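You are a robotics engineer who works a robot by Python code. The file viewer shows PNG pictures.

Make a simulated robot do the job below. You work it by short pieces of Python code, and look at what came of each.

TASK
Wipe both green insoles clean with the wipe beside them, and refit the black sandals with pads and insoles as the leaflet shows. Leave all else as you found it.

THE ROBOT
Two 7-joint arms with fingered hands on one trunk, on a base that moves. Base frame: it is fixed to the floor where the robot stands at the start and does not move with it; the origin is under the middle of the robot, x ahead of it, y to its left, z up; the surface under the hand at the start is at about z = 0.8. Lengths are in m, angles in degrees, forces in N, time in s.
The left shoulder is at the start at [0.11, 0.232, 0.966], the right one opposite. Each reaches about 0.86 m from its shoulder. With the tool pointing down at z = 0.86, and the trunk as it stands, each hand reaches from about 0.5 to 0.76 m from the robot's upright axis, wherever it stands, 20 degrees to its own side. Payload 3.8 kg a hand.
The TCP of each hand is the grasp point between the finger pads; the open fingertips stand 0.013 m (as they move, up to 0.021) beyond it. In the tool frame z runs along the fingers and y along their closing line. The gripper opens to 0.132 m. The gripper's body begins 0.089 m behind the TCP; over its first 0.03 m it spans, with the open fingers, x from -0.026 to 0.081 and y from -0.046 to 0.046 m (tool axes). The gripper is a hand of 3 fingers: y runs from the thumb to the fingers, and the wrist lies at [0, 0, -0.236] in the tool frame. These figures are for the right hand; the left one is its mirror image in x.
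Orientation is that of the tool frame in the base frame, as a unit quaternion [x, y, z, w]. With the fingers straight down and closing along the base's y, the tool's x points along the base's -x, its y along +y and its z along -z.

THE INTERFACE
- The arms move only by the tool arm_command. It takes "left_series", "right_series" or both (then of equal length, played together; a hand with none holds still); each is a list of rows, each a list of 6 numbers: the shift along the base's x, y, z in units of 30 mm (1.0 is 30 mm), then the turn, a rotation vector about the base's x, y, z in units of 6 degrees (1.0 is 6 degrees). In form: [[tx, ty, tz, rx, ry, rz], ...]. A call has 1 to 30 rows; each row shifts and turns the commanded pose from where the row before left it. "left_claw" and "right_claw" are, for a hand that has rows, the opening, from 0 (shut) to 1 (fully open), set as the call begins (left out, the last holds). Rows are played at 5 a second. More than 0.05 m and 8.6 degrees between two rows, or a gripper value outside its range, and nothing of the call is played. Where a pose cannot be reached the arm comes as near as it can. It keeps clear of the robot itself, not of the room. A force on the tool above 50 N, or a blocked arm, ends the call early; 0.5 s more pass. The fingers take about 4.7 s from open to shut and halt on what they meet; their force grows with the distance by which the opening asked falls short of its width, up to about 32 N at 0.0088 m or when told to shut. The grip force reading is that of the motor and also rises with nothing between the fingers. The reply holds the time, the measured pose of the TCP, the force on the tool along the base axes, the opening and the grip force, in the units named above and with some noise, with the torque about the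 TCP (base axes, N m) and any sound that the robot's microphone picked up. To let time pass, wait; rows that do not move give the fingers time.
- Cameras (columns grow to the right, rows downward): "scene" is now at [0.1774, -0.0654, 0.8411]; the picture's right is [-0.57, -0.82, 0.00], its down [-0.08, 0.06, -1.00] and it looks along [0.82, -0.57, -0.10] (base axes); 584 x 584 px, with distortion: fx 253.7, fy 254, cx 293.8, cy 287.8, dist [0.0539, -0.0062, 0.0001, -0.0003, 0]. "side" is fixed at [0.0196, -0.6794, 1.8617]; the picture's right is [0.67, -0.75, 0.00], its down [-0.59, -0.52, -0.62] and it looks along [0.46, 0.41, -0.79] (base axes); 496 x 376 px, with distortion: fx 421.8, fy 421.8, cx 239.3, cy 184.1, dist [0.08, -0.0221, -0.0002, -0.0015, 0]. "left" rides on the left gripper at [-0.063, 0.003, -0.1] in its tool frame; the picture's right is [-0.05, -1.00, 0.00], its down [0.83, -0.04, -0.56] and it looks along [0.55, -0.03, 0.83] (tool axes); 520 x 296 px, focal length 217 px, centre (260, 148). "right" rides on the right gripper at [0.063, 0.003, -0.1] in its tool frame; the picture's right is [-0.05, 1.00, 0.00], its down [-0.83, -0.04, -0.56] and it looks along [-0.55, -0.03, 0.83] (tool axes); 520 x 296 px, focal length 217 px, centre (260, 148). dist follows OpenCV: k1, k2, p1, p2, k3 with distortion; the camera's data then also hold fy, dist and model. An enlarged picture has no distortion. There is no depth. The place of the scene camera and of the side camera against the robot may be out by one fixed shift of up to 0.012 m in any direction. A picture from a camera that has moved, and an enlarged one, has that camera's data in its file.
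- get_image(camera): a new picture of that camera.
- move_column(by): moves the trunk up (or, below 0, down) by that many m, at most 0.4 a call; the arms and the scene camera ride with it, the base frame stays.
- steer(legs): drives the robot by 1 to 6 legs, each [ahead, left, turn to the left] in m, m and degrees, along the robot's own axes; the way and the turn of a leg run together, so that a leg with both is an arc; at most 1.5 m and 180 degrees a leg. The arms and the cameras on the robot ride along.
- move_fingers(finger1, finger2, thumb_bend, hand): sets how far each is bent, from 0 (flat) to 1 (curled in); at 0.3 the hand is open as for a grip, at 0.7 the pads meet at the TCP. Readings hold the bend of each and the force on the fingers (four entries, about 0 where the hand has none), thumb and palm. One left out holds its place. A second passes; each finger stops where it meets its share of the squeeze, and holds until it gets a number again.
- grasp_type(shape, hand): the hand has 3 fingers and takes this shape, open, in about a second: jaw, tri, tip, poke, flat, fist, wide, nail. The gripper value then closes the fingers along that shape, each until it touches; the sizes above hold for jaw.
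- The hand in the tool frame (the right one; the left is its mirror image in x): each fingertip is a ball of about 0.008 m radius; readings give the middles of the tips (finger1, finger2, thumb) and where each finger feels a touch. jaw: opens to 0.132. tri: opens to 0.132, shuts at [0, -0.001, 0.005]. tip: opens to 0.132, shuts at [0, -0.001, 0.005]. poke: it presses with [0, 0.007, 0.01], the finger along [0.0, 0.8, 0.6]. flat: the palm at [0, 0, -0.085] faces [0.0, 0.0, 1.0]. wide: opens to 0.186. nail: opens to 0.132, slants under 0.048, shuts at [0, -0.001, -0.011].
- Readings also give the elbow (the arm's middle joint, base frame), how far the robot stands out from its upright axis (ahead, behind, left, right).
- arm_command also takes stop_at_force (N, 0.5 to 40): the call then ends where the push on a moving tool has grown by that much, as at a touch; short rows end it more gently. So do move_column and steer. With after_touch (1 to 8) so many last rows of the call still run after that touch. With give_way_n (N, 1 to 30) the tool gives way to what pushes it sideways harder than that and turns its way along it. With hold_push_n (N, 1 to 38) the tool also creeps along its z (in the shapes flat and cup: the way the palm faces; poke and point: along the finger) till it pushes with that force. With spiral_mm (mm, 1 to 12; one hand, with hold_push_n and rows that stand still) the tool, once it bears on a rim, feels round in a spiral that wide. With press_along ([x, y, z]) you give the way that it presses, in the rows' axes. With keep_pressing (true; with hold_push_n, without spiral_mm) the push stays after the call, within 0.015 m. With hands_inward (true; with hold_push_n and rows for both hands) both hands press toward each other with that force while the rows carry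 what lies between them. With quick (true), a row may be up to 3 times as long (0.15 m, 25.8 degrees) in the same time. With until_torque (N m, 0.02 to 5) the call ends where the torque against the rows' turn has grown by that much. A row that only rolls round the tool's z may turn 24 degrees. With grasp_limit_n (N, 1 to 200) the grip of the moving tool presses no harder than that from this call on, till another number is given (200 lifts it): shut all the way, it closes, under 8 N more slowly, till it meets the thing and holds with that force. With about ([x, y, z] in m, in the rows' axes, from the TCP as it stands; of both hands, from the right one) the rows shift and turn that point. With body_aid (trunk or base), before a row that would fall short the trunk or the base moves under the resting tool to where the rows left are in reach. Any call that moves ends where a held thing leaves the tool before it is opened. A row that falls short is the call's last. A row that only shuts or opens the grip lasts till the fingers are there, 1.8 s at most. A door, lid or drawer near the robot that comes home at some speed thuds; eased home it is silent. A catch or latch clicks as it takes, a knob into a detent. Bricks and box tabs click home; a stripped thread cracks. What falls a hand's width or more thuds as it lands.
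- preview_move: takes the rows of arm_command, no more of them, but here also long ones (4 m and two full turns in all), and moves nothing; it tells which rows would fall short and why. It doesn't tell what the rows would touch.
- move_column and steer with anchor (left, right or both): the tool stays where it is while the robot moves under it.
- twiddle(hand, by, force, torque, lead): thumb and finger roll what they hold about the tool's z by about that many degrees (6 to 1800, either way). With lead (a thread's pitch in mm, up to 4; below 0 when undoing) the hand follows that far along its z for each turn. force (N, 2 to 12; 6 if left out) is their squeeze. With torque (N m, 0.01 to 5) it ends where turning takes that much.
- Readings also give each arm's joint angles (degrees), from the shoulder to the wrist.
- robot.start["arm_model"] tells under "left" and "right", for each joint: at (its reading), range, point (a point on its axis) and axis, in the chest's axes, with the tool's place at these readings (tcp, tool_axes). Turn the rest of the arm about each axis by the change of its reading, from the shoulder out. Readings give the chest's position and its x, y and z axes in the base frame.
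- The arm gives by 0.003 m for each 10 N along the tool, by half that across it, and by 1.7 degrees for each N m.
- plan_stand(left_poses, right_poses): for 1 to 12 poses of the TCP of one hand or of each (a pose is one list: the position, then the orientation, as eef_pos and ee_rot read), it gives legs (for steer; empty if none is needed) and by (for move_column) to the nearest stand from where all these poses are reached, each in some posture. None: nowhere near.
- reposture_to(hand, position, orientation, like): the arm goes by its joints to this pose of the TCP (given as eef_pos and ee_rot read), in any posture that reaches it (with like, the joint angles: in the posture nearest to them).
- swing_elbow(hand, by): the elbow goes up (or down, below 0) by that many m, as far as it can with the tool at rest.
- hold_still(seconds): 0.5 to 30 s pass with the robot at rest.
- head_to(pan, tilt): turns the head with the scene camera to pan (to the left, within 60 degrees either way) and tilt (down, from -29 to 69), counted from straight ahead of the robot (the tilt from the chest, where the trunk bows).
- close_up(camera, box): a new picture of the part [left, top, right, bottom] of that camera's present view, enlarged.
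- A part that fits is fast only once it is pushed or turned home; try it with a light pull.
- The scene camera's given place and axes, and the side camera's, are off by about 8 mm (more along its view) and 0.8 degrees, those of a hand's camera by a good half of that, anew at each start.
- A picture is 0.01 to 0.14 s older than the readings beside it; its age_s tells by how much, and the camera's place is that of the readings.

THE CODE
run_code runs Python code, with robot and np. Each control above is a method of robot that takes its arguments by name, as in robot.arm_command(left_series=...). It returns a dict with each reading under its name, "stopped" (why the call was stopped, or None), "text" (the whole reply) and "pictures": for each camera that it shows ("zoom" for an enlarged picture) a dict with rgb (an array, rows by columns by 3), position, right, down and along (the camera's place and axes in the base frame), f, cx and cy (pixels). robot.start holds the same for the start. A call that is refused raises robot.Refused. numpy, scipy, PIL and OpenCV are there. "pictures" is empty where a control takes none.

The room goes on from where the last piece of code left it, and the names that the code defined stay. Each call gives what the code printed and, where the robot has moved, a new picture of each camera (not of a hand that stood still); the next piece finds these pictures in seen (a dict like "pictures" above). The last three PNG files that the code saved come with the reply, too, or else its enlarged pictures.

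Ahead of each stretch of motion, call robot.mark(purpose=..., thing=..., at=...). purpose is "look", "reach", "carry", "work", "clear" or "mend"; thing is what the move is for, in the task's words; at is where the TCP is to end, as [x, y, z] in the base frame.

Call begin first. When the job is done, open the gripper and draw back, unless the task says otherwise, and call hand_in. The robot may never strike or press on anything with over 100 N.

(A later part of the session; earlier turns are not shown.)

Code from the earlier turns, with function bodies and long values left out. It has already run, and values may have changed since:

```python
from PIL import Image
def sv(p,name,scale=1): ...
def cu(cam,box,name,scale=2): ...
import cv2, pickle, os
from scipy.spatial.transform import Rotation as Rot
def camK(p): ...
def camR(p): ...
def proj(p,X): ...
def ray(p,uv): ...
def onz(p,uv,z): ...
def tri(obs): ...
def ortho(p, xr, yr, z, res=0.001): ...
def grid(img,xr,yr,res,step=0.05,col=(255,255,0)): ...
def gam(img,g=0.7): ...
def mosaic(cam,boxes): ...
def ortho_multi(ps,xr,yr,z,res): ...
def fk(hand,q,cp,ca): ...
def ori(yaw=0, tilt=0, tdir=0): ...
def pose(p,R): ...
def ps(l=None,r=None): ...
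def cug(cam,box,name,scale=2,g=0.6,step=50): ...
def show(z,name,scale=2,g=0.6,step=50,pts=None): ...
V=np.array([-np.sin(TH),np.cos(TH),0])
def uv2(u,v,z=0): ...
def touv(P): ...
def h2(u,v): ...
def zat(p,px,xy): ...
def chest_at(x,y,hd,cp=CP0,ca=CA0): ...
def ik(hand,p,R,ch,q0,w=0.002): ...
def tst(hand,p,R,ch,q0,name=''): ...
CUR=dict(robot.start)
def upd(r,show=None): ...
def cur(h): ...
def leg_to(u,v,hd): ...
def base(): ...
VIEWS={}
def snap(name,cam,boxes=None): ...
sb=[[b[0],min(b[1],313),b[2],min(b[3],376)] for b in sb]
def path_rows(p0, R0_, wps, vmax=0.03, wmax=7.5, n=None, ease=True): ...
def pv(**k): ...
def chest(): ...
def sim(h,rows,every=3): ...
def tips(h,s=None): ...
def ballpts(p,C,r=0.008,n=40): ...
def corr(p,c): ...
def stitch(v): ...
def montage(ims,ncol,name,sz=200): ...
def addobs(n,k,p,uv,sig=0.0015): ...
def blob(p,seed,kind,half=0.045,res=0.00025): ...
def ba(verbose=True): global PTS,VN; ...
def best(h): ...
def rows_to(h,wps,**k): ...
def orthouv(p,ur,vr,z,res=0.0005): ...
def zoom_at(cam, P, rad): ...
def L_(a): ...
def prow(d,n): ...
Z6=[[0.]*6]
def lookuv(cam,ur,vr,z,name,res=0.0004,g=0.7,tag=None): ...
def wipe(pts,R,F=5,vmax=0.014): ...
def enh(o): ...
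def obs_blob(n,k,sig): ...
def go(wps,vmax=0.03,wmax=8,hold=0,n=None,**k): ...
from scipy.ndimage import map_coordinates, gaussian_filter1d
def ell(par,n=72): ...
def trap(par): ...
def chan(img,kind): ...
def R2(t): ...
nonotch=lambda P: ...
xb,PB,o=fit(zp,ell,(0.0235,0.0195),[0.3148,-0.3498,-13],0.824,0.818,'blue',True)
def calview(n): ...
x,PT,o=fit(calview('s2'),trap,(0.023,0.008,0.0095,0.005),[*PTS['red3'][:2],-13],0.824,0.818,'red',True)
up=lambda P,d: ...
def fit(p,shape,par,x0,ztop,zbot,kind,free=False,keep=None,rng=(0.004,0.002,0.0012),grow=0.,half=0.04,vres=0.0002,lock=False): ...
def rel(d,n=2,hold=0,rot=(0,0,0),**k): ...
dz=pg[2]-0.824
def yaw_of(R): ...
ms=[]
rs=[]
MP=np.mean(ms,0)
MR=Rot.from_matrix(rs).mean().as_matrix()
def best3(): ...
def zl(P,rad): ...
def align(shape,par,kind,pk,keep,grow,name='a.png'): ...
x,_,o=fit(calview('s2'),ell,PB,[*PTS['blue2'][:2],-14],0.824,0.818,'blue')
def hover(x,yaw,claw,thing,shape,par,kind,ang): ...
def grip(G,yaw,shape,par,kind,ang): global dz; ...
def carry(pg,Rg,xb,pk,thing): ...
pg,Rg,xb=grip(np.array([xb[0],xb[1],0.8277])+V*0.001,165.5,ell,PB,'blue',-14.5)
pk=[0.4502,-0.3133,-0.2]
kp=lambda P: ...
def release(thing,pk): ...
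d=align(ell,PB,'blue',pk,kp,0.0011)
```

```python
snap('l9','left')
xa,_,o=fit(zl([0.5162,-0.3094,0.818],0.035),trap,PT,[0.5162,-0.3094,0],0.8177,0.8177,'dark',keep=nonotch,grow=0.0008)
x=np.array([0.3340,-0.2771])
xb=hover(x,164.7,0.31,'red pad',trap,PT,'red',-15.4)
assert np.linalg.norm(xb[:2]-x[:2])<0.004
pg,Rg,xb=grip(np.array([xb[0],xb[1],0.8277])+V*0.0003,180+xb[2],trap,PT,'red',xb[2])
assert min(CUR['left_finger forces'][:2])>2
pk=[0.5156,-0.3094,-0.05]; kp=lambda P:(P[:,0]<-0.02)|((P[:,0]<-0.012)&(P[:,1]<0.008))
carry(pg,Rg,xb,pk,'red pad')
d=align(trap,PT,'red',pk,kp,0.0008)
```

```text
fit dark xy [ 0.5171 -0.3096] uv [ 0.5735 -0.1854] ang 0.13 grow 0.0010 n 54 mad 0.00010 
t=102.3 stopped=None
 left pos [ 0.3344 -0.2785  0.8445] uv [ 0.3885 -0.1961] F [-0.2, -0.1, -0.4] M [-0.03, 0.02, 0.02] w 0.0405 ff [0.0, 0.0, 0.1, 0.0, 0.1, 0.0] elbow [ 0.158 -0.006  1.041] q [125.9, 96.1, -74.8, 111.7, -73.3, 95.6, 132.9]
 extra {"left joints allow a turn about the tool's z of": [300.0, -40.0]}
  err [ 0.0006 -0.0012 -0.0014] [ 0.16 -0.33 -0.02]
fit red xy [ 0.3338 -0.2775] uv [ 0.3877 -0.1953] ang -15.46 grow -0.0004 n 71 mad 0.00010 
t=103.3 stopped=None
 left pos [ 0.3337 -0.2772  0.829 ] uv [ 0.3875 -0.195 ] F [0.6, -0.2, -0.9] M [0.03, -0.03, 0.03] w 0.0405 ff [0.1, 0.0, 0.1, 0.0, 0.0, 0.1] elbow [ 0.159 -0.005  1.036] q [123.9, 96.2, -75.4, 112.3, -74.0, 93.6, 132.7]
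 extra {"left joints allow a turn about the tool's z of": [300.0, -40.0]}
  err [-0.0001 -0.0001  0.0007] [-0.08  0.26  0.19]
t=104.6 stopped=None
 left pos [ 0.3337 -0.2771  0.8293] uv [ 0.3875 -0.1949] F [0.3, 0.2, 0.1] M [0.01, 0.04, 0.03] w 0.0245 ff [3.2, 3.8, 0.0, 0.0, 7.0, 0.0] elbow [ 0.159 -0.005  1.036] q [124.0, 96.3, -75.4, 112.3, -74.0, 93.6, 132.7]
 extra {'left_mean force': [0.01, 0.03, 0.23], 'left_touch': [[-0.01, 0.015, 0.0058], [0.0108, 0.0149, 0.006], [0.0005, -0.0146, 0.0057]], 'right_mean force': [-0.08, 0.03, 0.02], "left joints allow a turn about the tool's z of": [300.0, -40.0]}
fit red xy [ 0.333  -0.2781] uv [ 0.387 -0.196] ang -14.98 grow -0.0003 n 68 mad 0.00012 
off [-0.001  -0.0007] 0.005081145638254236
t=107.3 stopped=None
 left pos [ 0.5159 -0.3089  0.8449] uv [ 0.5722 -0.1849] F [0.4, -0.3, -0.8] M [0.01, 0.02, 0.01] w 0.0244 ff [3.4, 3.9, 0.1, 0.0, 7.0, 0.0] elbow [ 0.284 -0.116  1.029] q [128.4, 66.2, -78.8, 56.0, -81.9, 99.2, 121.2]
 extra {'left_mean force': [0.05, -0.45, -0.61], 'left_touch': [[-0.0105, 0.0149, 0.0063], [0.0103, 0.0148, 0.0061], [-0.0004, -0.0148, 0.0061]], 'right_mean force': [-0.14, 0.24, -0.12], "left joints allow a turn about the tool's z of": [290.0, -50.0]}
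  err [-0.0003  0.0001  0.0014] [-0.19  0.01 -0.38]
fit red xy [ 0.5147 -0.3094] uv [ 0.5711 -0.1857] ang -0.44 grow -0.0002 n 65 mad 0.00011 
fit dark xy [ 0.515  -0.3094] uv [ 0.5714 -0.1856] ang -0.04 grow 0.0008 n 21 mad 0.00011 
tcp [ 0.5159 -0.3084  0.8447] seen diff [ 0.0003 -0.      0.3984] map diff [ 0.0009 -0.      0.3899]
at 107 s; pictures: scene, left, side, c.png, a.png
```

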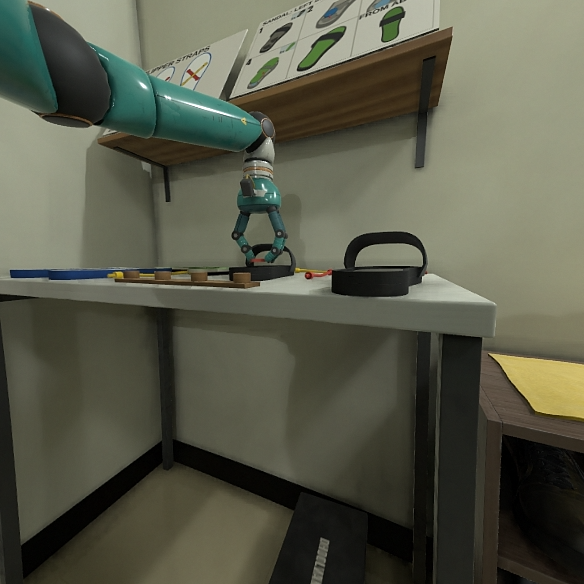

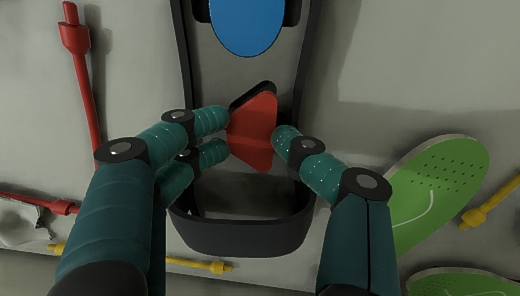

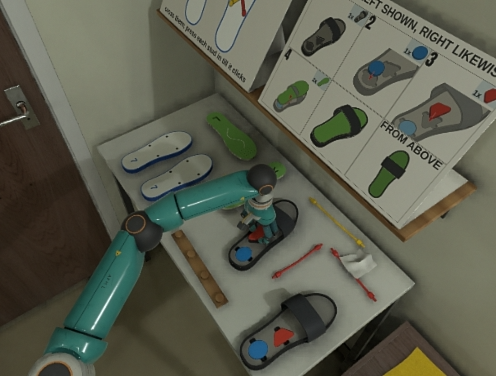

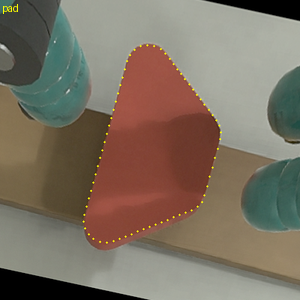

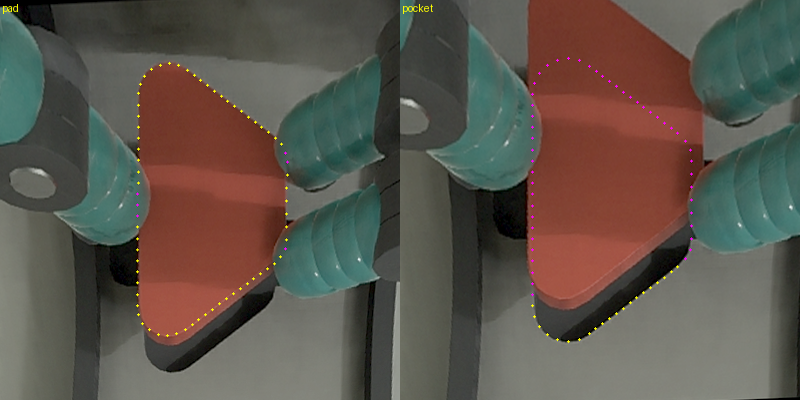

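```python
r=rel([0.0003,0.0,-0.0062],2,2,rot=(0,0,0.2))
d=align(trap,PT,'red',pk,kp,0.0008)
if np.linalg.norm(d[:2])<0.0007: release('red pad',pk)
```

```text
t=108.2 stopped=None
 left pos [ 0.5161 -0.3089  0.8381] uv [ 0.5724 -0.1849] F [0.4, -0.2, -1.8] M [0.02, 0.01, 0.02] w 0.0244 ff [3.4, 4.0, 0.0, 0.1, 7.1, 0.0] elbow [ 0.285 -0.113  1.026] q [127.7, 66.2, -78.8, 56.6, -81.9, 98.4, 122.0]
 extra {'left_mean force': [-0.05, 0.03, 0.22], 'left_touch': [[-0.0101, 0.0148, 0.0053], [0.01, 0.0149, 0.0066], [-0.0001, -0.015, 0.0061]], 'right_mean force': [-0.08, -0.25, -0.48], "left joints allow a turn about the tool's z of": [290.0, -50.0]}
fit red xy [ 0.5155 -0.3105] uv [ 0.5721 -0.1866] ang 0.14 grow -0.0001 n 63 mad 0.00013 
fit dark xy [ 0.5156 -0.31  ] uv [ 0.5721 -0.186 ] ang -0.04 grow 0.0008 n 19 mad 0.00010 
tcp [ 0.5163 -0.3094  0.8382] seen diff [ 0.0001  0.0006 -0.1779] map diff [ 0.0001  0.0011 -0.1859]
t=109.2 stopped=None
 left pos [ 0.5161 -0.3091  0.8382] uv [ 0.5724 -0.1851] F [0.7, 0.3, 0.9] M [0.01, 0.0, 0.01] w 0.0277 ff [0.0, 0.0, 0.0, 0.1, 0.1, 0.0] elbow [ 0.285 -0.113  1.026] q [127.7, 66.2, -78.8, 56.6, -81.9, 98.4, 122.0]
 extra {'left_mean force': [0.19, -0.15, -0.09], 'right_mean force': [0.15, -0.29, 0.3], "left joints allow a turn about the tool's z of": [290.0, -50.0]}
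t=110.2 stopped=None
 left pos [ 0.5127 -0.3079  0.8634] uv [ 0.5688 -0.1847] F [-0.1, 1.0, 0.0] M [0.0, 0.0, 0.01] w 0.0276 ff [0.0, 0.0, 0.0, 0.1, 0.0, 0.0] elbow [ 0.286 -0.118  1.037] q [130.1, 66.1, -78.4, 55.4, -82.0, 101.2, 121.6]
 extra {"left joints allow a turn about the tool's z of": [290.0, -50.0]}
at 110 s; pictures: scene, left, side, a.png, b.png
```

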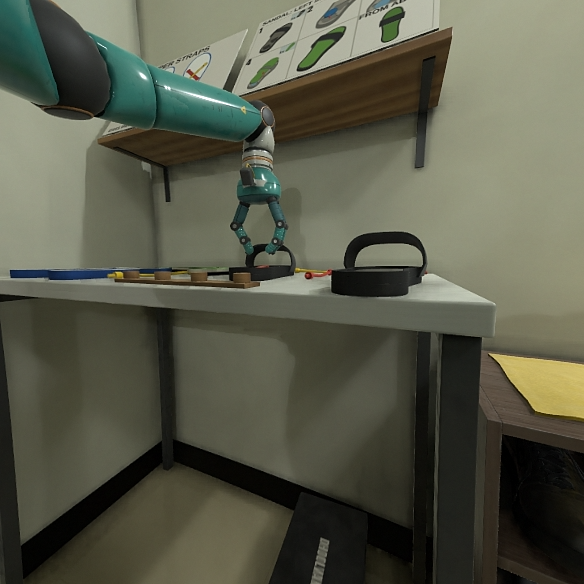

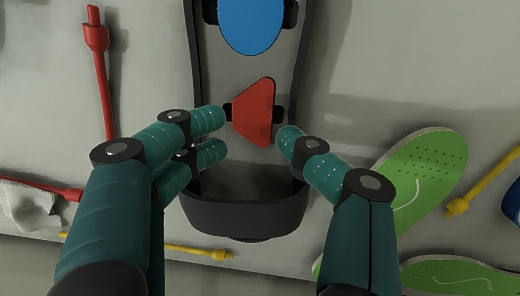

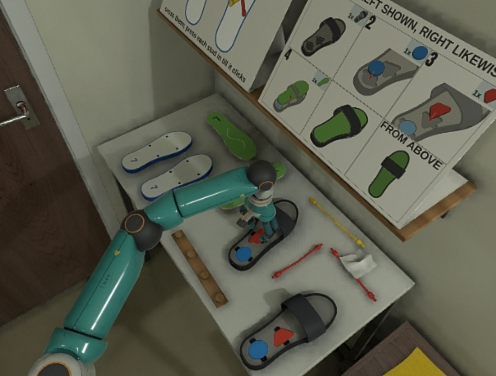

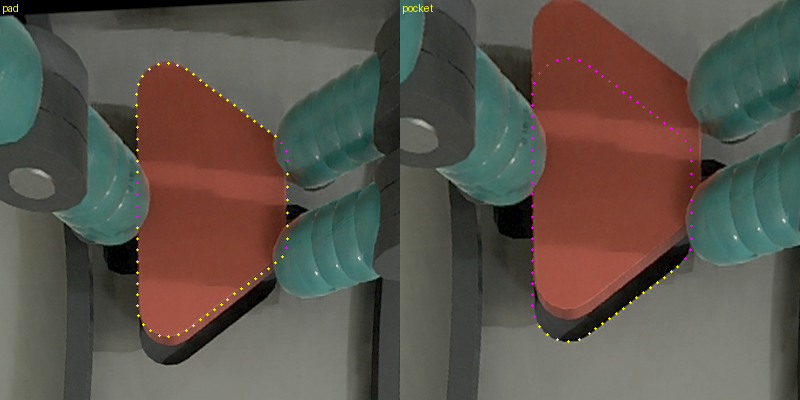

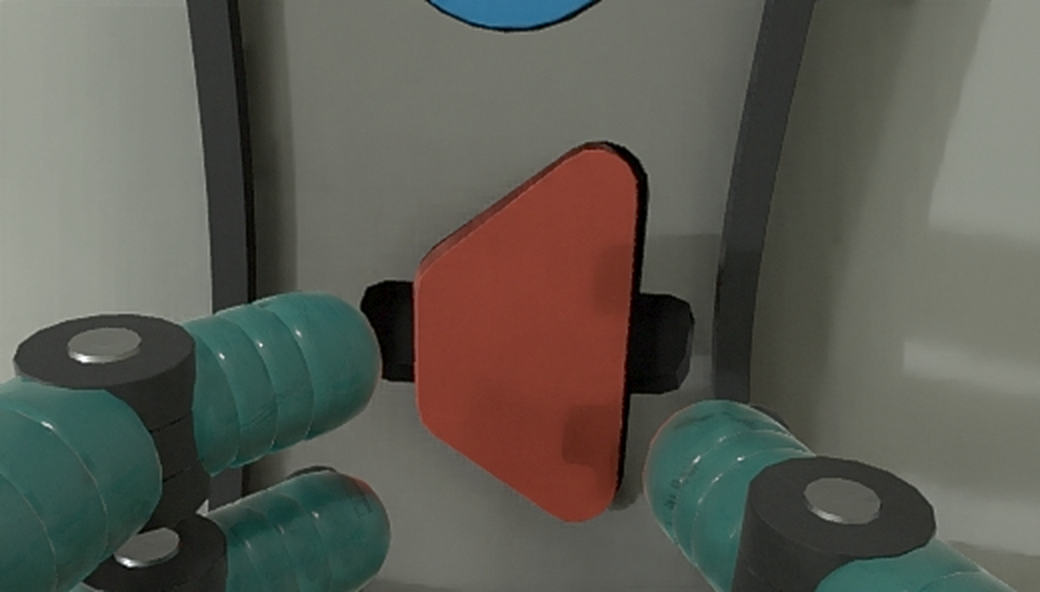

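```python
zs=cug('scene',[212,215,310,313],'a.png',2)
Image.open('a.png').crop((300,400,900,800)).resize((1200,800),Image.LANCZOS).save('a.png')
zq=zoom_at('side',[0.5156,-0.3094,0.82],0.06); show(zq,'b.png',2,0.6)
zp=zl([*pk[:2],0.818],0.045)
xr=(0.47,0.56);yr=(-0.355,-0.265); o=gam(ortho(zp,xr,yr,0.8177,0.0001),0.6).copy()
P,N=trap(PT); Pw=(P+N*0.0008)+[0.516,-0.3094]
for q in Pw: cv2.circle(o,(int((yr[1]-q[1])/.0001),int((xr[1]-q[0])/.0001)),2,(255,255,0),-1)
grid(o,xr,yr,0.0001,0.01).save('c.png')
```

```text
at 110 s; pictures: a.png, b.png, c.png
```

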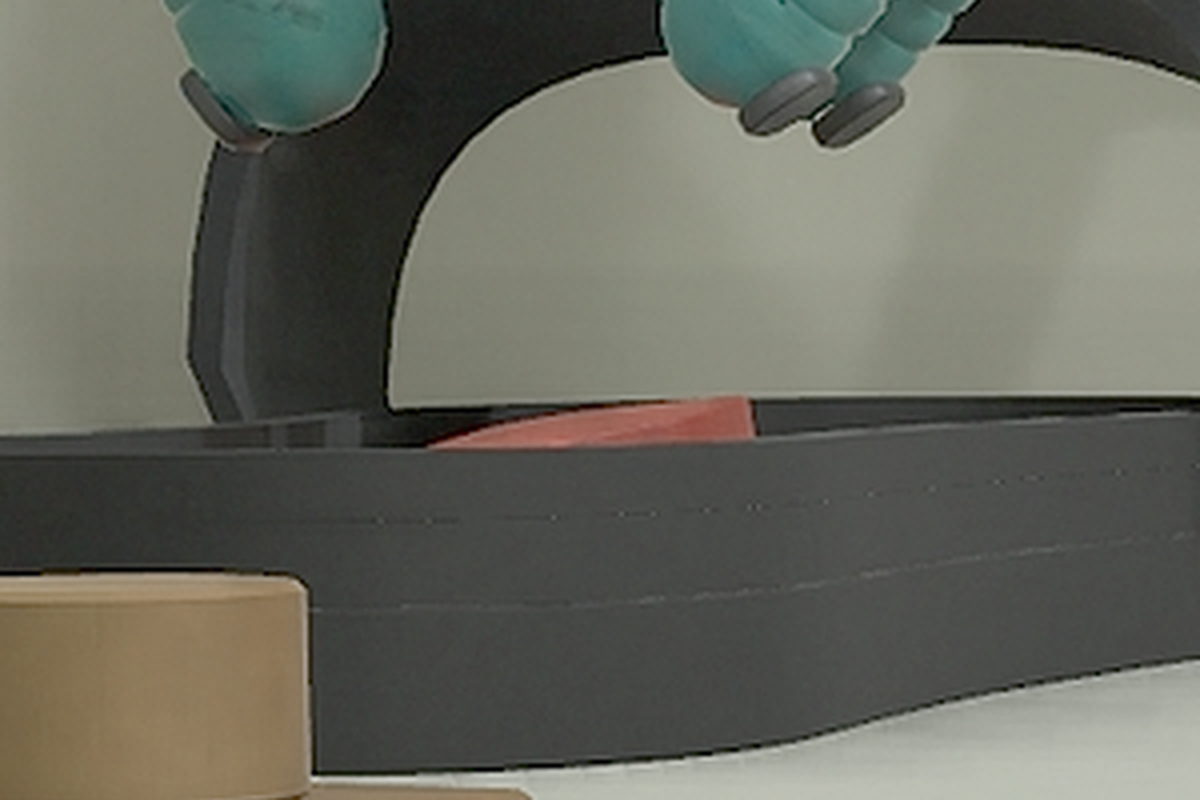

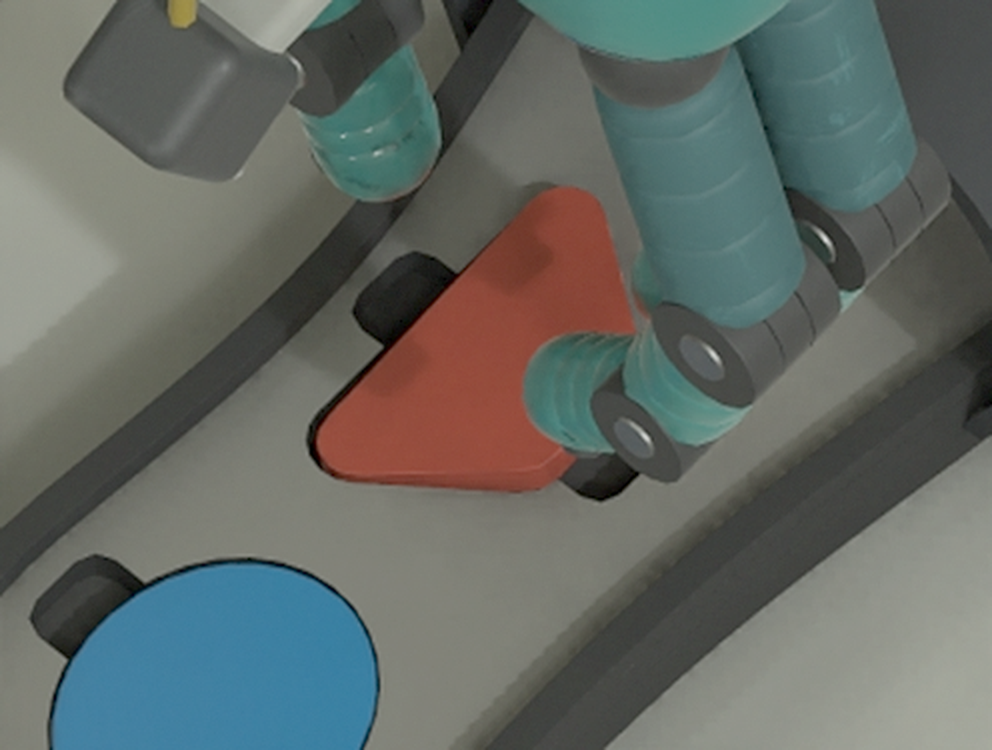

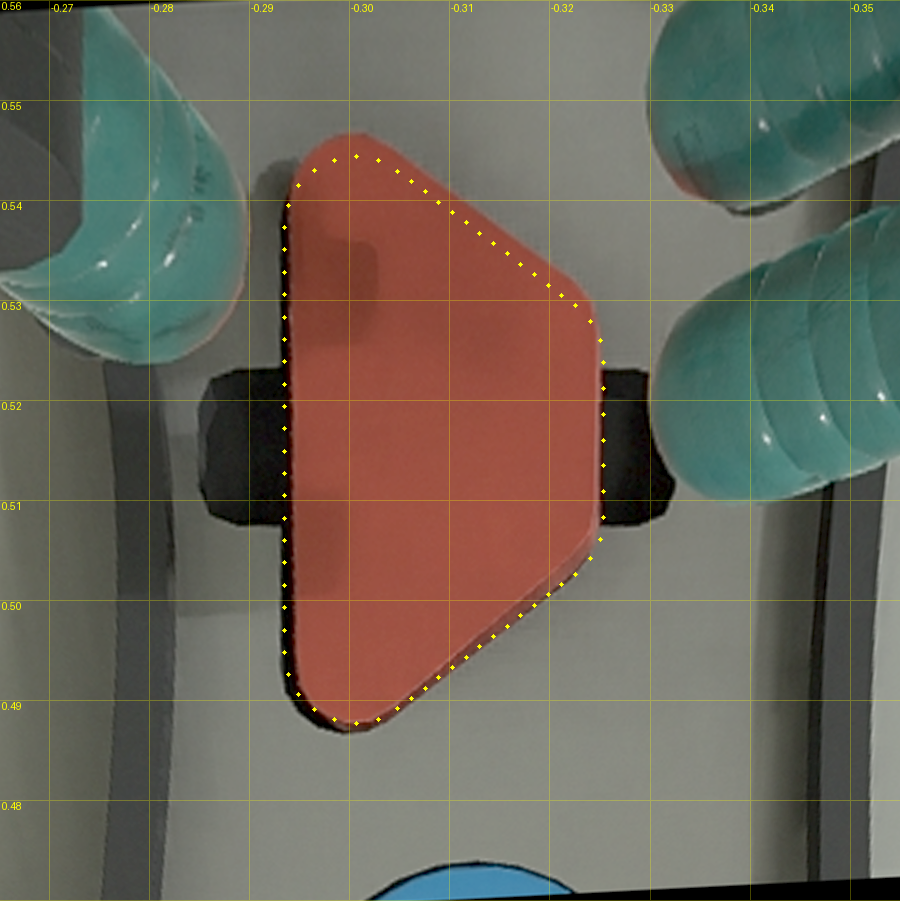

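```python
T=np.array([0.5168,-0.3120,0.8348])
robot.mark(purpose='mend',thing='red pad',at=L_(T))
r=go([(up(T,0.006),ori(180)),(T,ori(180))],vmax=0.006,stop_at_force=3)
print(best3()[0],tips('left'))
zs=cug('scene',[212,215,310,313],'a.png',2); Image.open('a.png').crop((300,400,900,800)).save('a.png')
r=upd(robot.arm_command(left_series=Z6*3,left_claw=0.0155/0.132,grasp_limit_n=3),['left']); print(tips('left'))
zs=cug('scene',[212,215,310,313],'c.png',2); Image.open('c.png').crop((300,400,900,800)).save('c.png')
zp=zl([*pk[:2],0.818],0.045); show(zp,'b.png',2,0.7)
```

```text
t=111.9 stopped=None
 left pos [ 0.5171 -0.3123  0.8344] uv [ 0.5741 -0.188 ] F [-0.7, 0.0, 1.6] M [0.01, 0.03, -0.01] w 0.0277 ff [0.1, 0.0, 0.0, 0.0, 0.5, 0.1] elbow [ 0.287 -0.118  1.024] q [127.2, 65.9, -78.4, 56.5, -82.2, 98.2, 122.2]
 extra {'left_touch': [None, None, [-0.0036, -0.0303, 0.0113]], "left joints allow a turn about the tool's z of": [290.0, -50.0]}
  err [ 0.0002  0.0002 -0.0003] [-0.22  0.06 -0.3 ]
[ 0.5175 -0.312   0.8344] [[ 0.5056 -0.3354  0.8296]
 [ 0.5284 -0.3348  0.8284]
 [ 0.517  -0.2877  0.8293]]
t=112.8 stopped=None
 left pos [ 0.5173 -0.3123  0.8341] uv [ 0.5743 -0.1879] F [0.5, 0.3, -0.1] M [-0.01, 0.03, -0.01] w 0.0143 ff [0.0, 0.0, 0.0, 0.0, 0.1, 0.1] elbow [ 0.287 -0.117  1.021] q [127.2, 65.9, -78.4, 56.5, -82.2, 98.1, 122.2]
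 extra {'left_mean force': [-0.21, 0.14, -0.13], 'right_mean force': [-0.04, -0.03, -0.22], "left joints allow a turn about the tool's z of": [290.0, -50.0]}
[[ 0.5059 -0.3279  0.8298]
 [ 0.5296 -0.3287  0.8286]
 [ 0.5177 -0.2956  0.8302]]
at 113 s; pictures: scene, left, side, a.png, c.png, b.png
```

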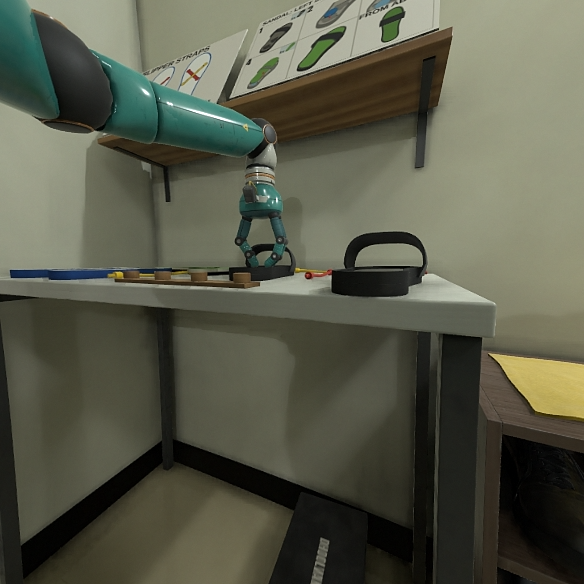

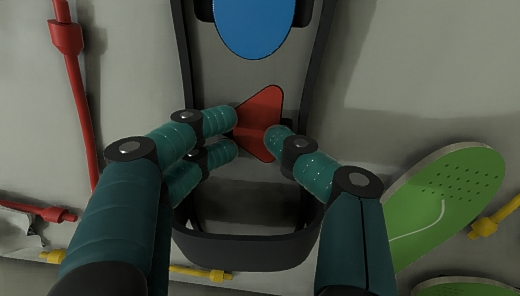

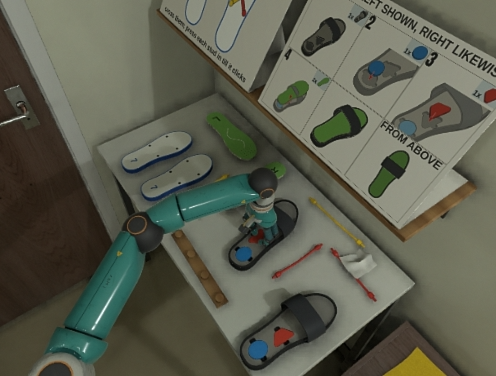

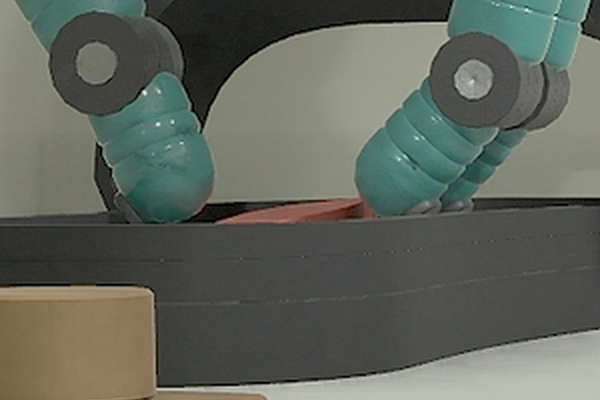

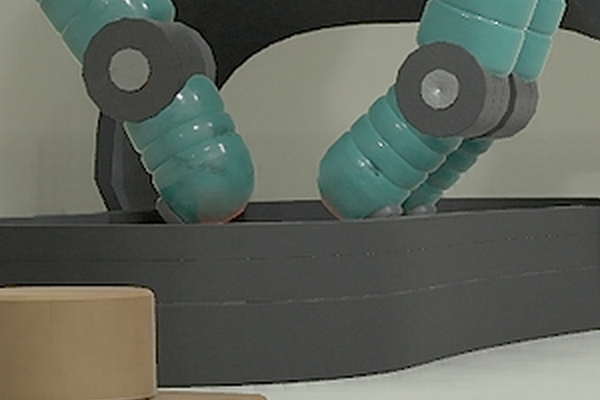

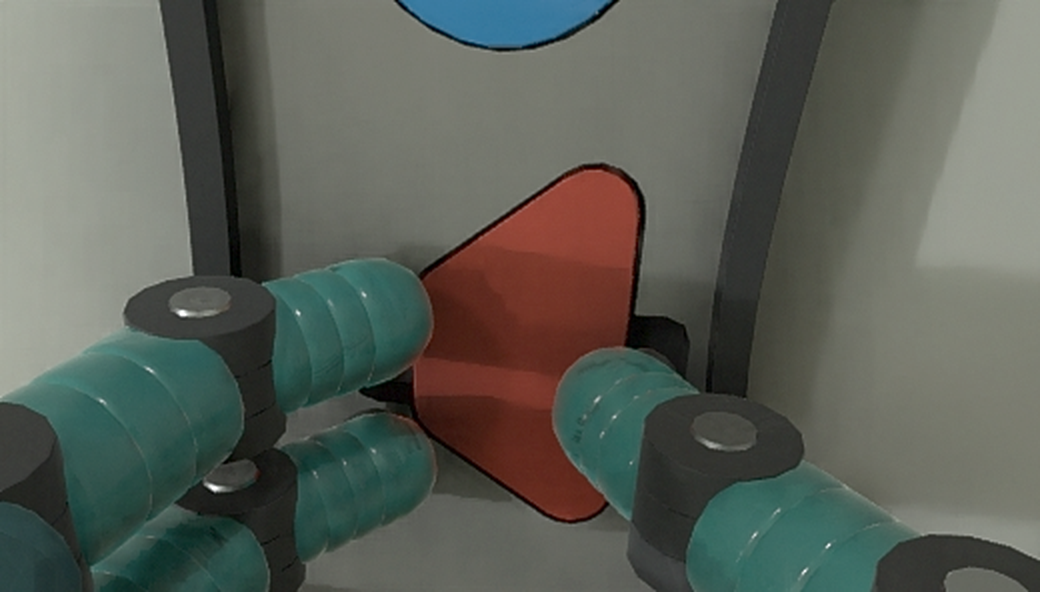

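```python
snap('s3','side',sb); s3=calview('s3')
# template from insole L (clear view); frame: x to the toe, origin at the heel end
res=0.0002; ur=(0.68,0.80); vr=(0.05,0.34); o=orthouv(s3,ur,vr,0.817,res); g=cv2.GaussianBlur(chan(o,'green'),(0,0),2.0); hi=np.median(g[g>0.15]); lo=np.median(g[g<0.1]); m=(g>(hi+lo)/2).astype(np.uint8)
ct=max(cv2.findContours(m,cv2.RETR_EXTERNAL,cv2.CHAIN_APPROX_NONE)[0],key=cv2.contourArea)[:,0,:].astype(float)
Cw=np.array([uv2(ur[1]-b*res,vr[1]-a*res)[:2] for a,b in ct]); Cw=gaussian_filter1d(Cw,12,axis=0,mode='wrap')
angL=-103.0; Cl=(Cw-uv2(0.739,0.324)[:2])@R2(angL); sh=np.array([Cl[:,0].min(),0]); k=abs(Cl[:,0]-sh[0]-0.035)<0.002; sh[1]=(Cl[k,1].max()+Cl[k,1].min())/2; Cl-=sh
sarc=np.r_[0,np.cumsum(np.linalg.norm(np.diff(np.vstack([Cl,Cl[:1]]),axis=0),axis=1))]; t=np.linspace(0,sarc[-1],200,endpoint=False)
IP=np.c_[np.interp(t,sarc,np.r_[Cl[:,0],Cl[0,0]]),np.interp(t,sarc,np.r_[Cl[:,1],Cl[0,1]])]; Tn=np.roll(IP,-1,0)-np.roll(IP,1,0); IN=np.c_[Tn[:,1],-Tn[:,0]]; IN/=np.linalg.norm(IN,axis=1,keepdims=True)
if (IN*(IP-IP.mean(0))).sum()<0: IN=-IN
def ins(par): s=np.array([1,par[0]]); return IP*s,IN*s   # par 1: left, -1: right
M=cv2.moments((IP*1000).astype(np.float32)); print('len',IP[:,0].max(),'centroid',M['m10']/M['m00'],M['m01']/M['m00'])
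def edges(x): 
    a=IP[IN[:,1]>0]; b=IP[IN[:,1]<0]; a=a[np.argsort(a[:,0])]; b=b[np.argsort(b[:,0])]; return np.interp(x,*a.T),np.interp(x,*b.T)
for x in np.arange(0.03,0.21,0.01): a,b=edges(x); print(round(x,2),round(a,4),round(b,4),round(a-b,4))
ims=[]; kw=dict(half=0.15,vres=0.0005)
XL,_,o=fit(s3,ins,[1],[*uv2(0.739,0.324)[:2],-103],0.817,0.817,'green',**kw); ims.append(('L',o))
XR,_,o=fit(s3,ins,[-1],[*uv2(0.80,-0.016)[:2],168],0.817,0.817,'green',keep=lambda P:P[:,0]<0.1,**kw); ims.append(('R',o))
XR,_,o=fit(calview('s0'),ins,[-1],XR,0.817,0.817,'green',**kw); ims.append(('R',o))
ns=lambda P:(P[:,0]<0.125)|(P[:,0]>0.225)
XB,_,o=fit(s3,ins,[1],[*(np.array([0.2839,-0.5063])-R2(-15.45)@[0.037,0]),-15.45],0.818,0.823,'light',keep=ns,grow=0.001,**kw); ims.append(('B',o))
XA,_,o=fit(calview('s1'),ins,[-1],[0.4502-0.037,-0.3133,0],0.818,0.823,'light',keep=lambda P:(P[:,0]<0.055)|(P[:,0]>0.23),grow=0.001,**kw); ims.append(('A s1',o))
XA3,_,o=fit(s3,ins,[-1],XA,0.818,0.823,'light',keep=lambda P:(P[:,0]<0.09)|(P[:,0]>0.23),grow=0.001,**kw); ims.append(('A',o))
montage(ims,3,'a.png',500)
```

```text
len 0.255129800117513 centroid 133.13583800734656 0.7734488386980247
0.03 0.0314 -0.0317 0.063
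0.04 0.0319 -0.0316 0.0635
0.05 0.0318 -0.0308 0.0626
0.06 0.0319 -0.03 0.0618
0.07 0.032 -0.0292 0.0612
0.08 0.0323 -0.0288 0.0611
0.09 0.0328 -0.0286 0.0614
0.1 0.0339 -0.0291 0.063
0.11 0.0352 -0.0301 0.0653
0.12 0.0365 -0.0316 0.0681
0.13 0.0381 -0.0334 0.0716
0.14 0.0398 -0.0356 0.0754
0.15 0.0414 -0.0378 0.0792
0.16 0.0428 -0.0398 0.0827
0.17 0.0439 -0.0415 0.0854
0.18 0.0443 -0.0427 0.087
0.19 0.0439 -0.0429 0.0868
0.2 0.0425 -0.0421 0.0847
fit green xy [0.7938 0.1479] uv [0.7401 0.3227] ang -103.02 grow 0.0002 n 200 mad 0.00008 
fit green xy [ 0.777  -0.1933] uv [ 0.8006 -0.0136] ang 170.08 grow -0.0001 n 49 mad 0.00007 
fit green xy [ 0.7755 -0.1937] uv [ 0.7992 -0.0143] ang 168.77 grow 0.0001 n 200 mad 0.00012 
fit light xy [ 0.2477 -0.4944] uv [ 0.3525 -0.426 ] ang -15.96 grow -0.0003 n 97 mad 0.00015 
fit light xy [ 0.4146 -0.3147] uv [ 0.4748 -0.2134] ang 0.52 grow 0.0026 n 58 mad 0.00017 
fit light xy [ 0.4146 -0.3148] uv [ 0.4748 -0.2134] ang 0.49 grow 0.0025 n 70 mad 0.00018
at 113 s; pictures: a.png
```

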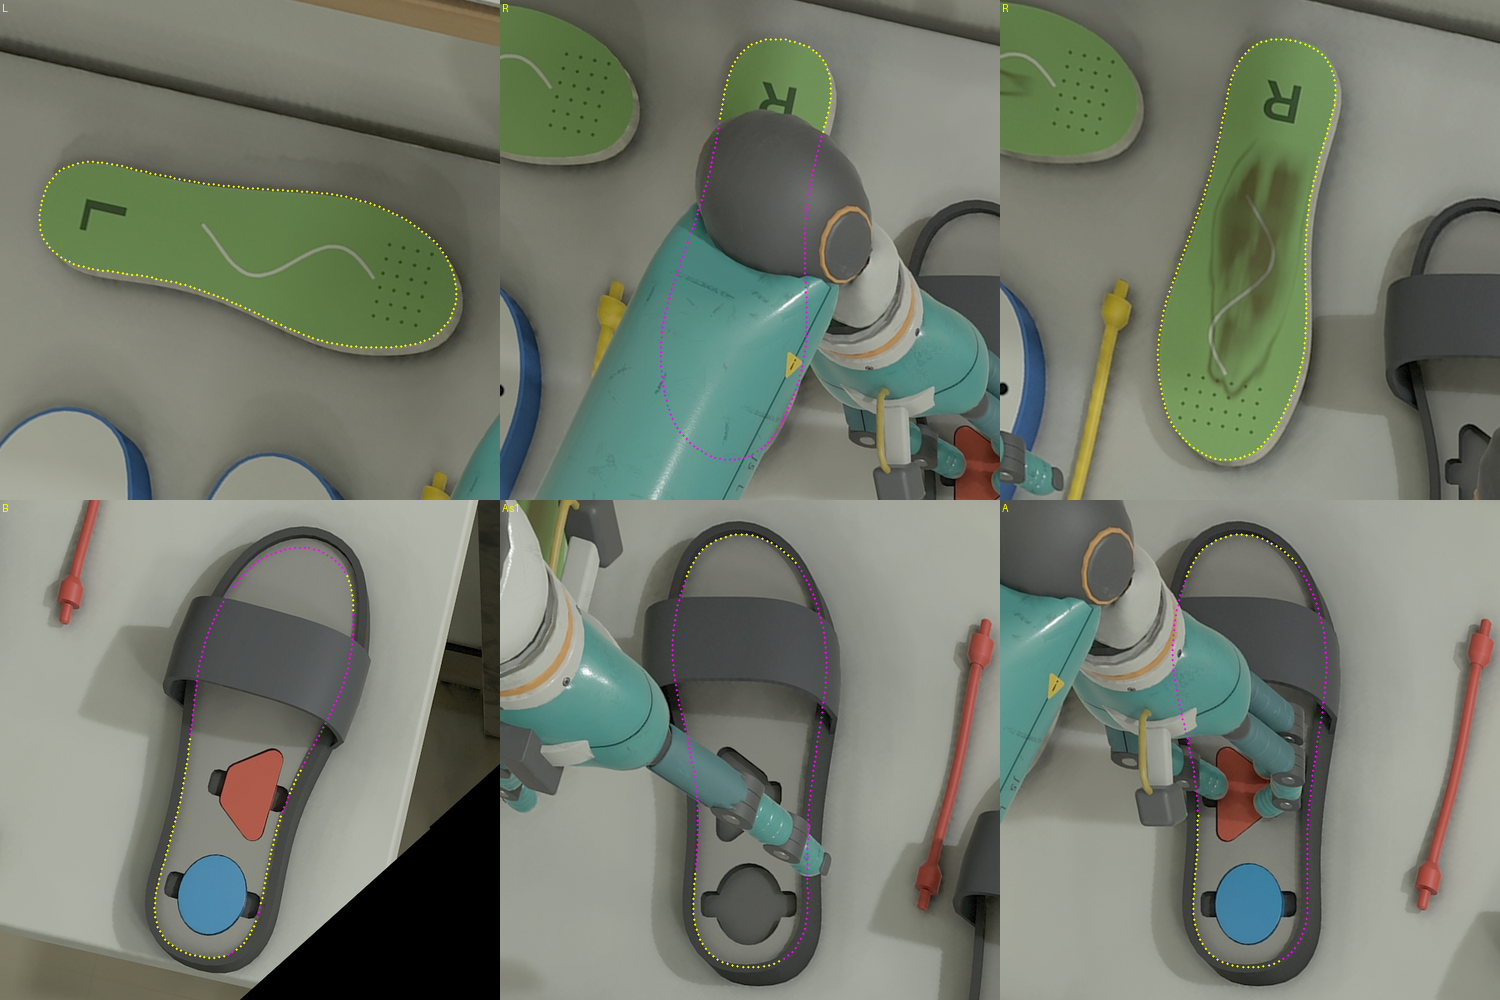

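```python
def orthoF(p,X,xr,yr,z,res):
    xs=np.arange(xr[0],xr[1],res); ys=np.arange(yr[1],yr[0],-res); Yg,Xg=np.meshgrid(ys,xs,indexing='ij')
    P=np.c_[np.c_[Xg.ravel(),Yg.ravel()]@R2(X[2]).T+X[:2],np.full(Xg.size,z)]; uv=proj(p,P).astype(np.float32); uv[((P-p['position'])@p['along'])<=0]=-10
    return cv2.remap(p['rgb'],uv[:,0].reshape(Xg.shape),uv[:,1].reshape(Xg.shape),cv2.INTER_CUBIC)
def over(p,X,side,z,res=0.0002,g=0.5,xr=(-0.015,0.275),yr=(-0.055,0.055)):
    o=gam(orthoF(p,np.array(X),xr,yr,z,res),g).copy()
    for q in ins([side])[0]: cv2.circle(o,(int(round((q[0]-xr[0])/res)),int(round((yr[1]-q[1])/res))),1,(255,255,0),-1)
    return o
XB=np.r_[np.array([0.2839,-0.5063])-R2(-15.45)@[0.036,0],-15.45]; XA=np.array([0.4502-0.036,-0.3133,0.0])
Image.fromarray(np.vstack([over(s3,XB,1,0.823),over(calview('l7'),XB,1,0.823)])).save('a.png')
Image.fromarray(np.vstack([over(calview('r2'),XB,1,0.823),over(calview('l9'),XA,-1,0.823)])).save('b.png')
Image.fromarray(np.vstack([over(s3,XA,-1,0.823)])).save('c.png')
```

```text
at 113 s; pictures: a.png, b.png, c.png
```

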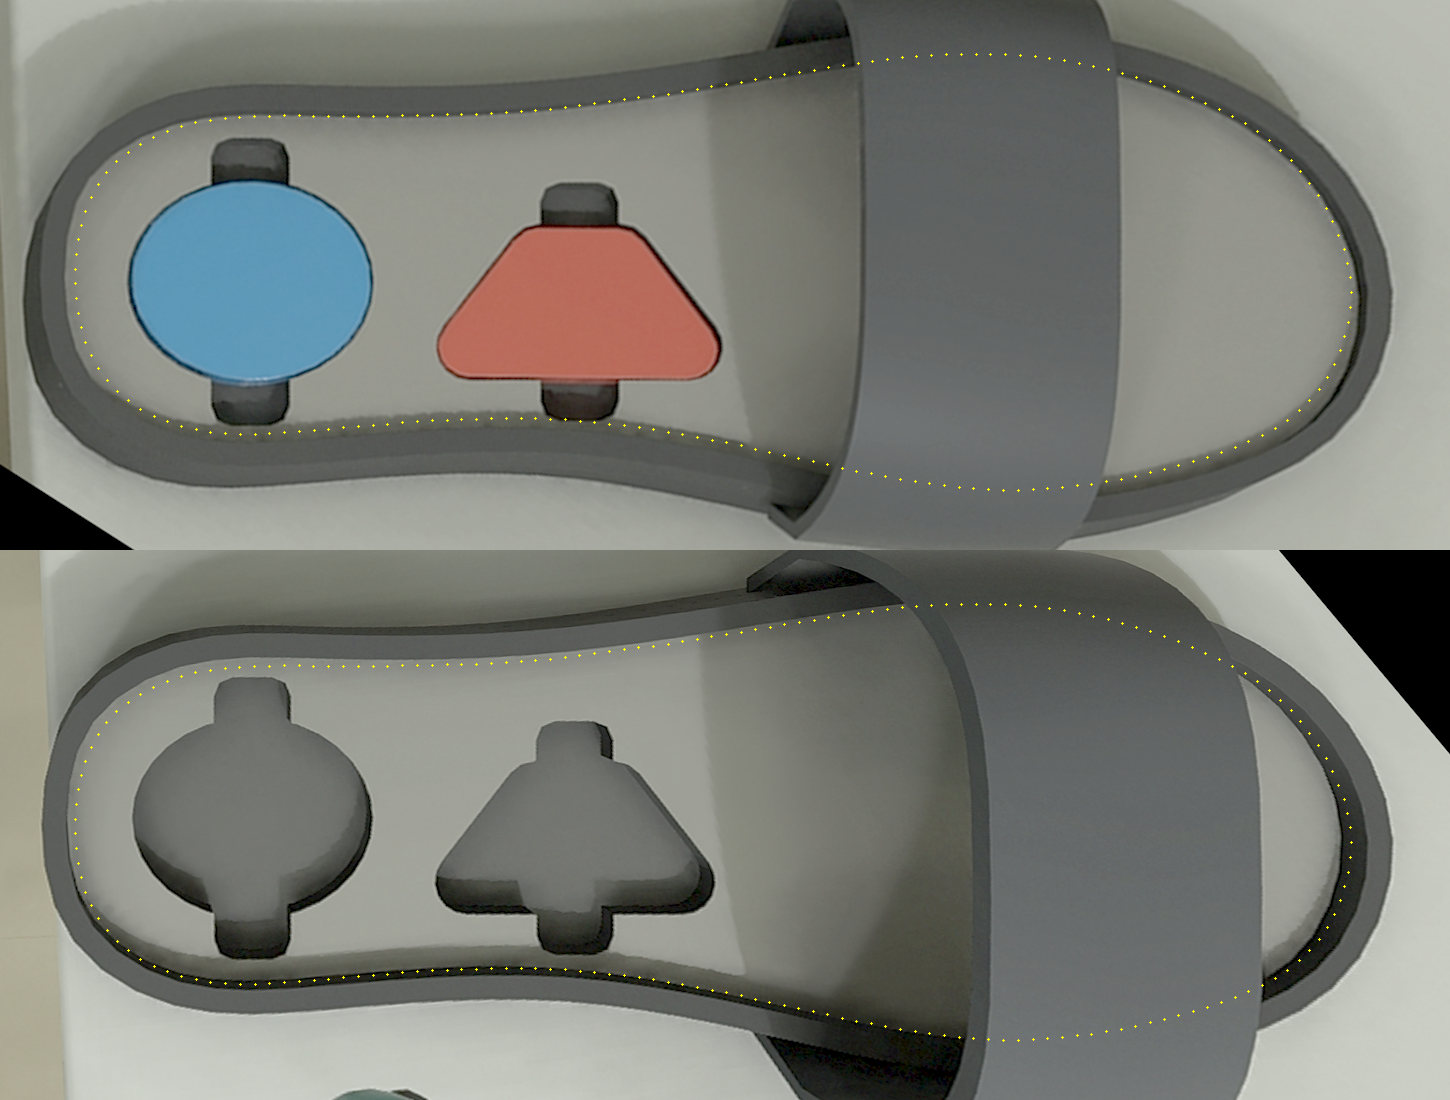

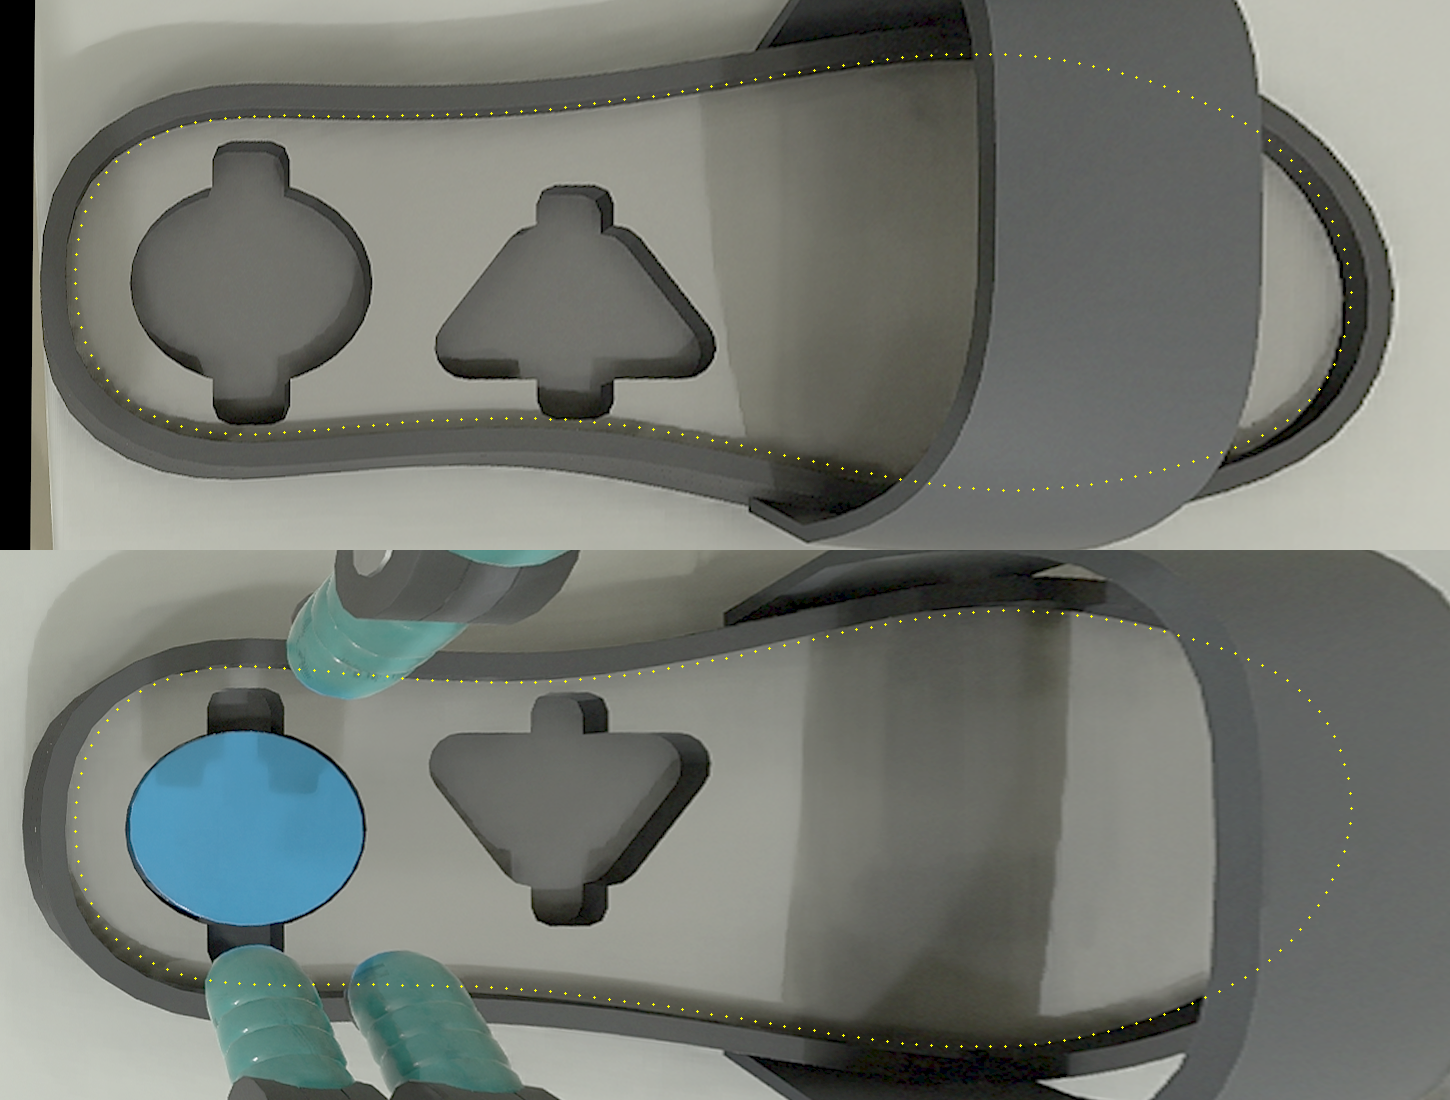

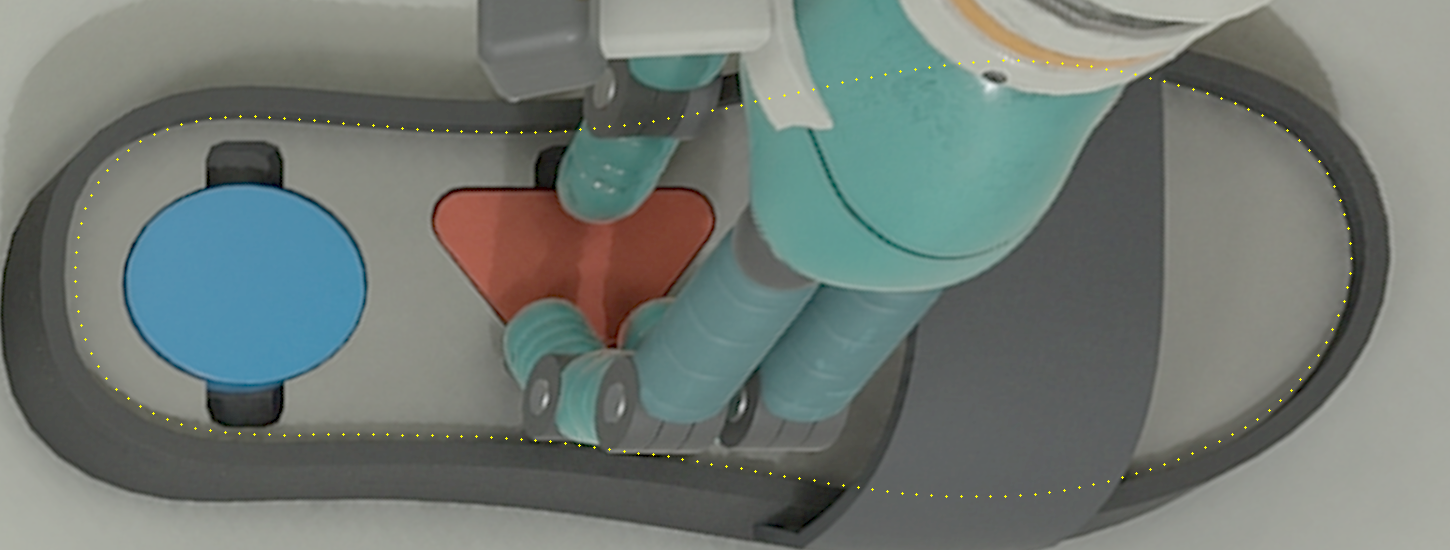

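```python
GX=0.092; gy=sum(edges(GX))/2
GR=np.r_[XR[:2]+R2(XR[2])@[GX,-gy],0.8198]; print(touv(GR))
robot.mark(purpose='clear',thing='red pad',at=L_(uv2(0.506,-0.152,0.898)))
p,R=best('left')
r=go([(up(p,0.02),R),(uv2(0.55,-0.18,0.885),ori(183)),(uv2(0.506,-0.152,0.898),ori(188))],vmax=0.025,left_claw=0.40,grasp_limit_n=16)
robot.mark(purpose='reach',thing='green insole R',at=L_(GR))
r=upd(robot.steer(legs=[leg_to(0.02,-0.16,-33)]),['left']); print(base())
r=go([(up(GR,0.022),ori(XR[2]))],vmax=0.012,hold=1,left_claw=0.58)
snap('l10','left'); v=calview('l10'); v['position']=v['position']+best3()[2]
X,_,o=fit(v,ins,[-1],XR,0.817,0.817,'green',keep=lambda P:(P[:,0]<0.03)|(P[:,0]>0.115),**kw); montage([('R',o)],1,'a.png',600); print(best3()[0],GR)
```

```text
[ 0.7072 -0.0149  0.8198]
t=114.5 stopped=None
 left pos [ 0.4585 -0.2616  0.8966] uv [ 0.5056 -0.1518] F [-0.6, -1.4, 0.3] M [0.0, -0.01, -0.01] w 0.0523 ff [0.1, 0.0, 0.1, 0.0, 0.1, 0.0] elbow [ 0.236 -0.061  1.053] q [133.0, 80.1, -78.4, 73.5, -78.3, 104.3, 135.6]
 extra {"left joints allow a turn about the tool's z of": [300.0, -30.0]}
  err [-0.0002  0.0001 -0.0005] [ 0.21 -0.27  0.34]
t=118.5 stopped=None
 left pos [ 0.6811 -0.1778  0.8969] uv [ 0.7036 -0.02  ] F [0.1, -1.0, 0.1] M [-0.02, -0.02, 0.02] w 0.0523 ff [0.0, 0.0, 0.0, 0.0, 0.0, 0.0] elbow [0.478 0.162 1.054] q [133.0, 80.0, -78.4, 73.4, -78.3, 104.4, 135.6]
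(array([ 0.0168, -0.1649]), -32.8)
t=120.1 stopped=None
 left pos [ 0.6851 -0.174   0.8421] uv [ 0.7067 -0.0154] F [-0.2, 0.9, -0.7] M [0.01, 0.03, 0.03] w 0.0774 ff [0.0, 0.1, 0.1, 0.1, 0.0, 0.1] elbow [0.477 0.171 1.034] q [126.6, 82.0, -79.0, 78.2, -79.0, 97.4, 137.0]
 extra {"left joints allow a turn about the tool's z of": [310.0, -30.0]}
  err [-0.0003 -0.0007  0.0002] [ 0.27 -0.38 -0.11]
fit green xy [ 0.7759 -0.1947] uv [ 0.7999 -0.0152] ang 168.92 grow -0.0007 n 67 mad 0.00008 
[ 0.6854 -0.1743  0.8419] [ 0.6857 -0.1736  0.8198]
at 120 s; pictures: scene, right, left, side, a.png
```

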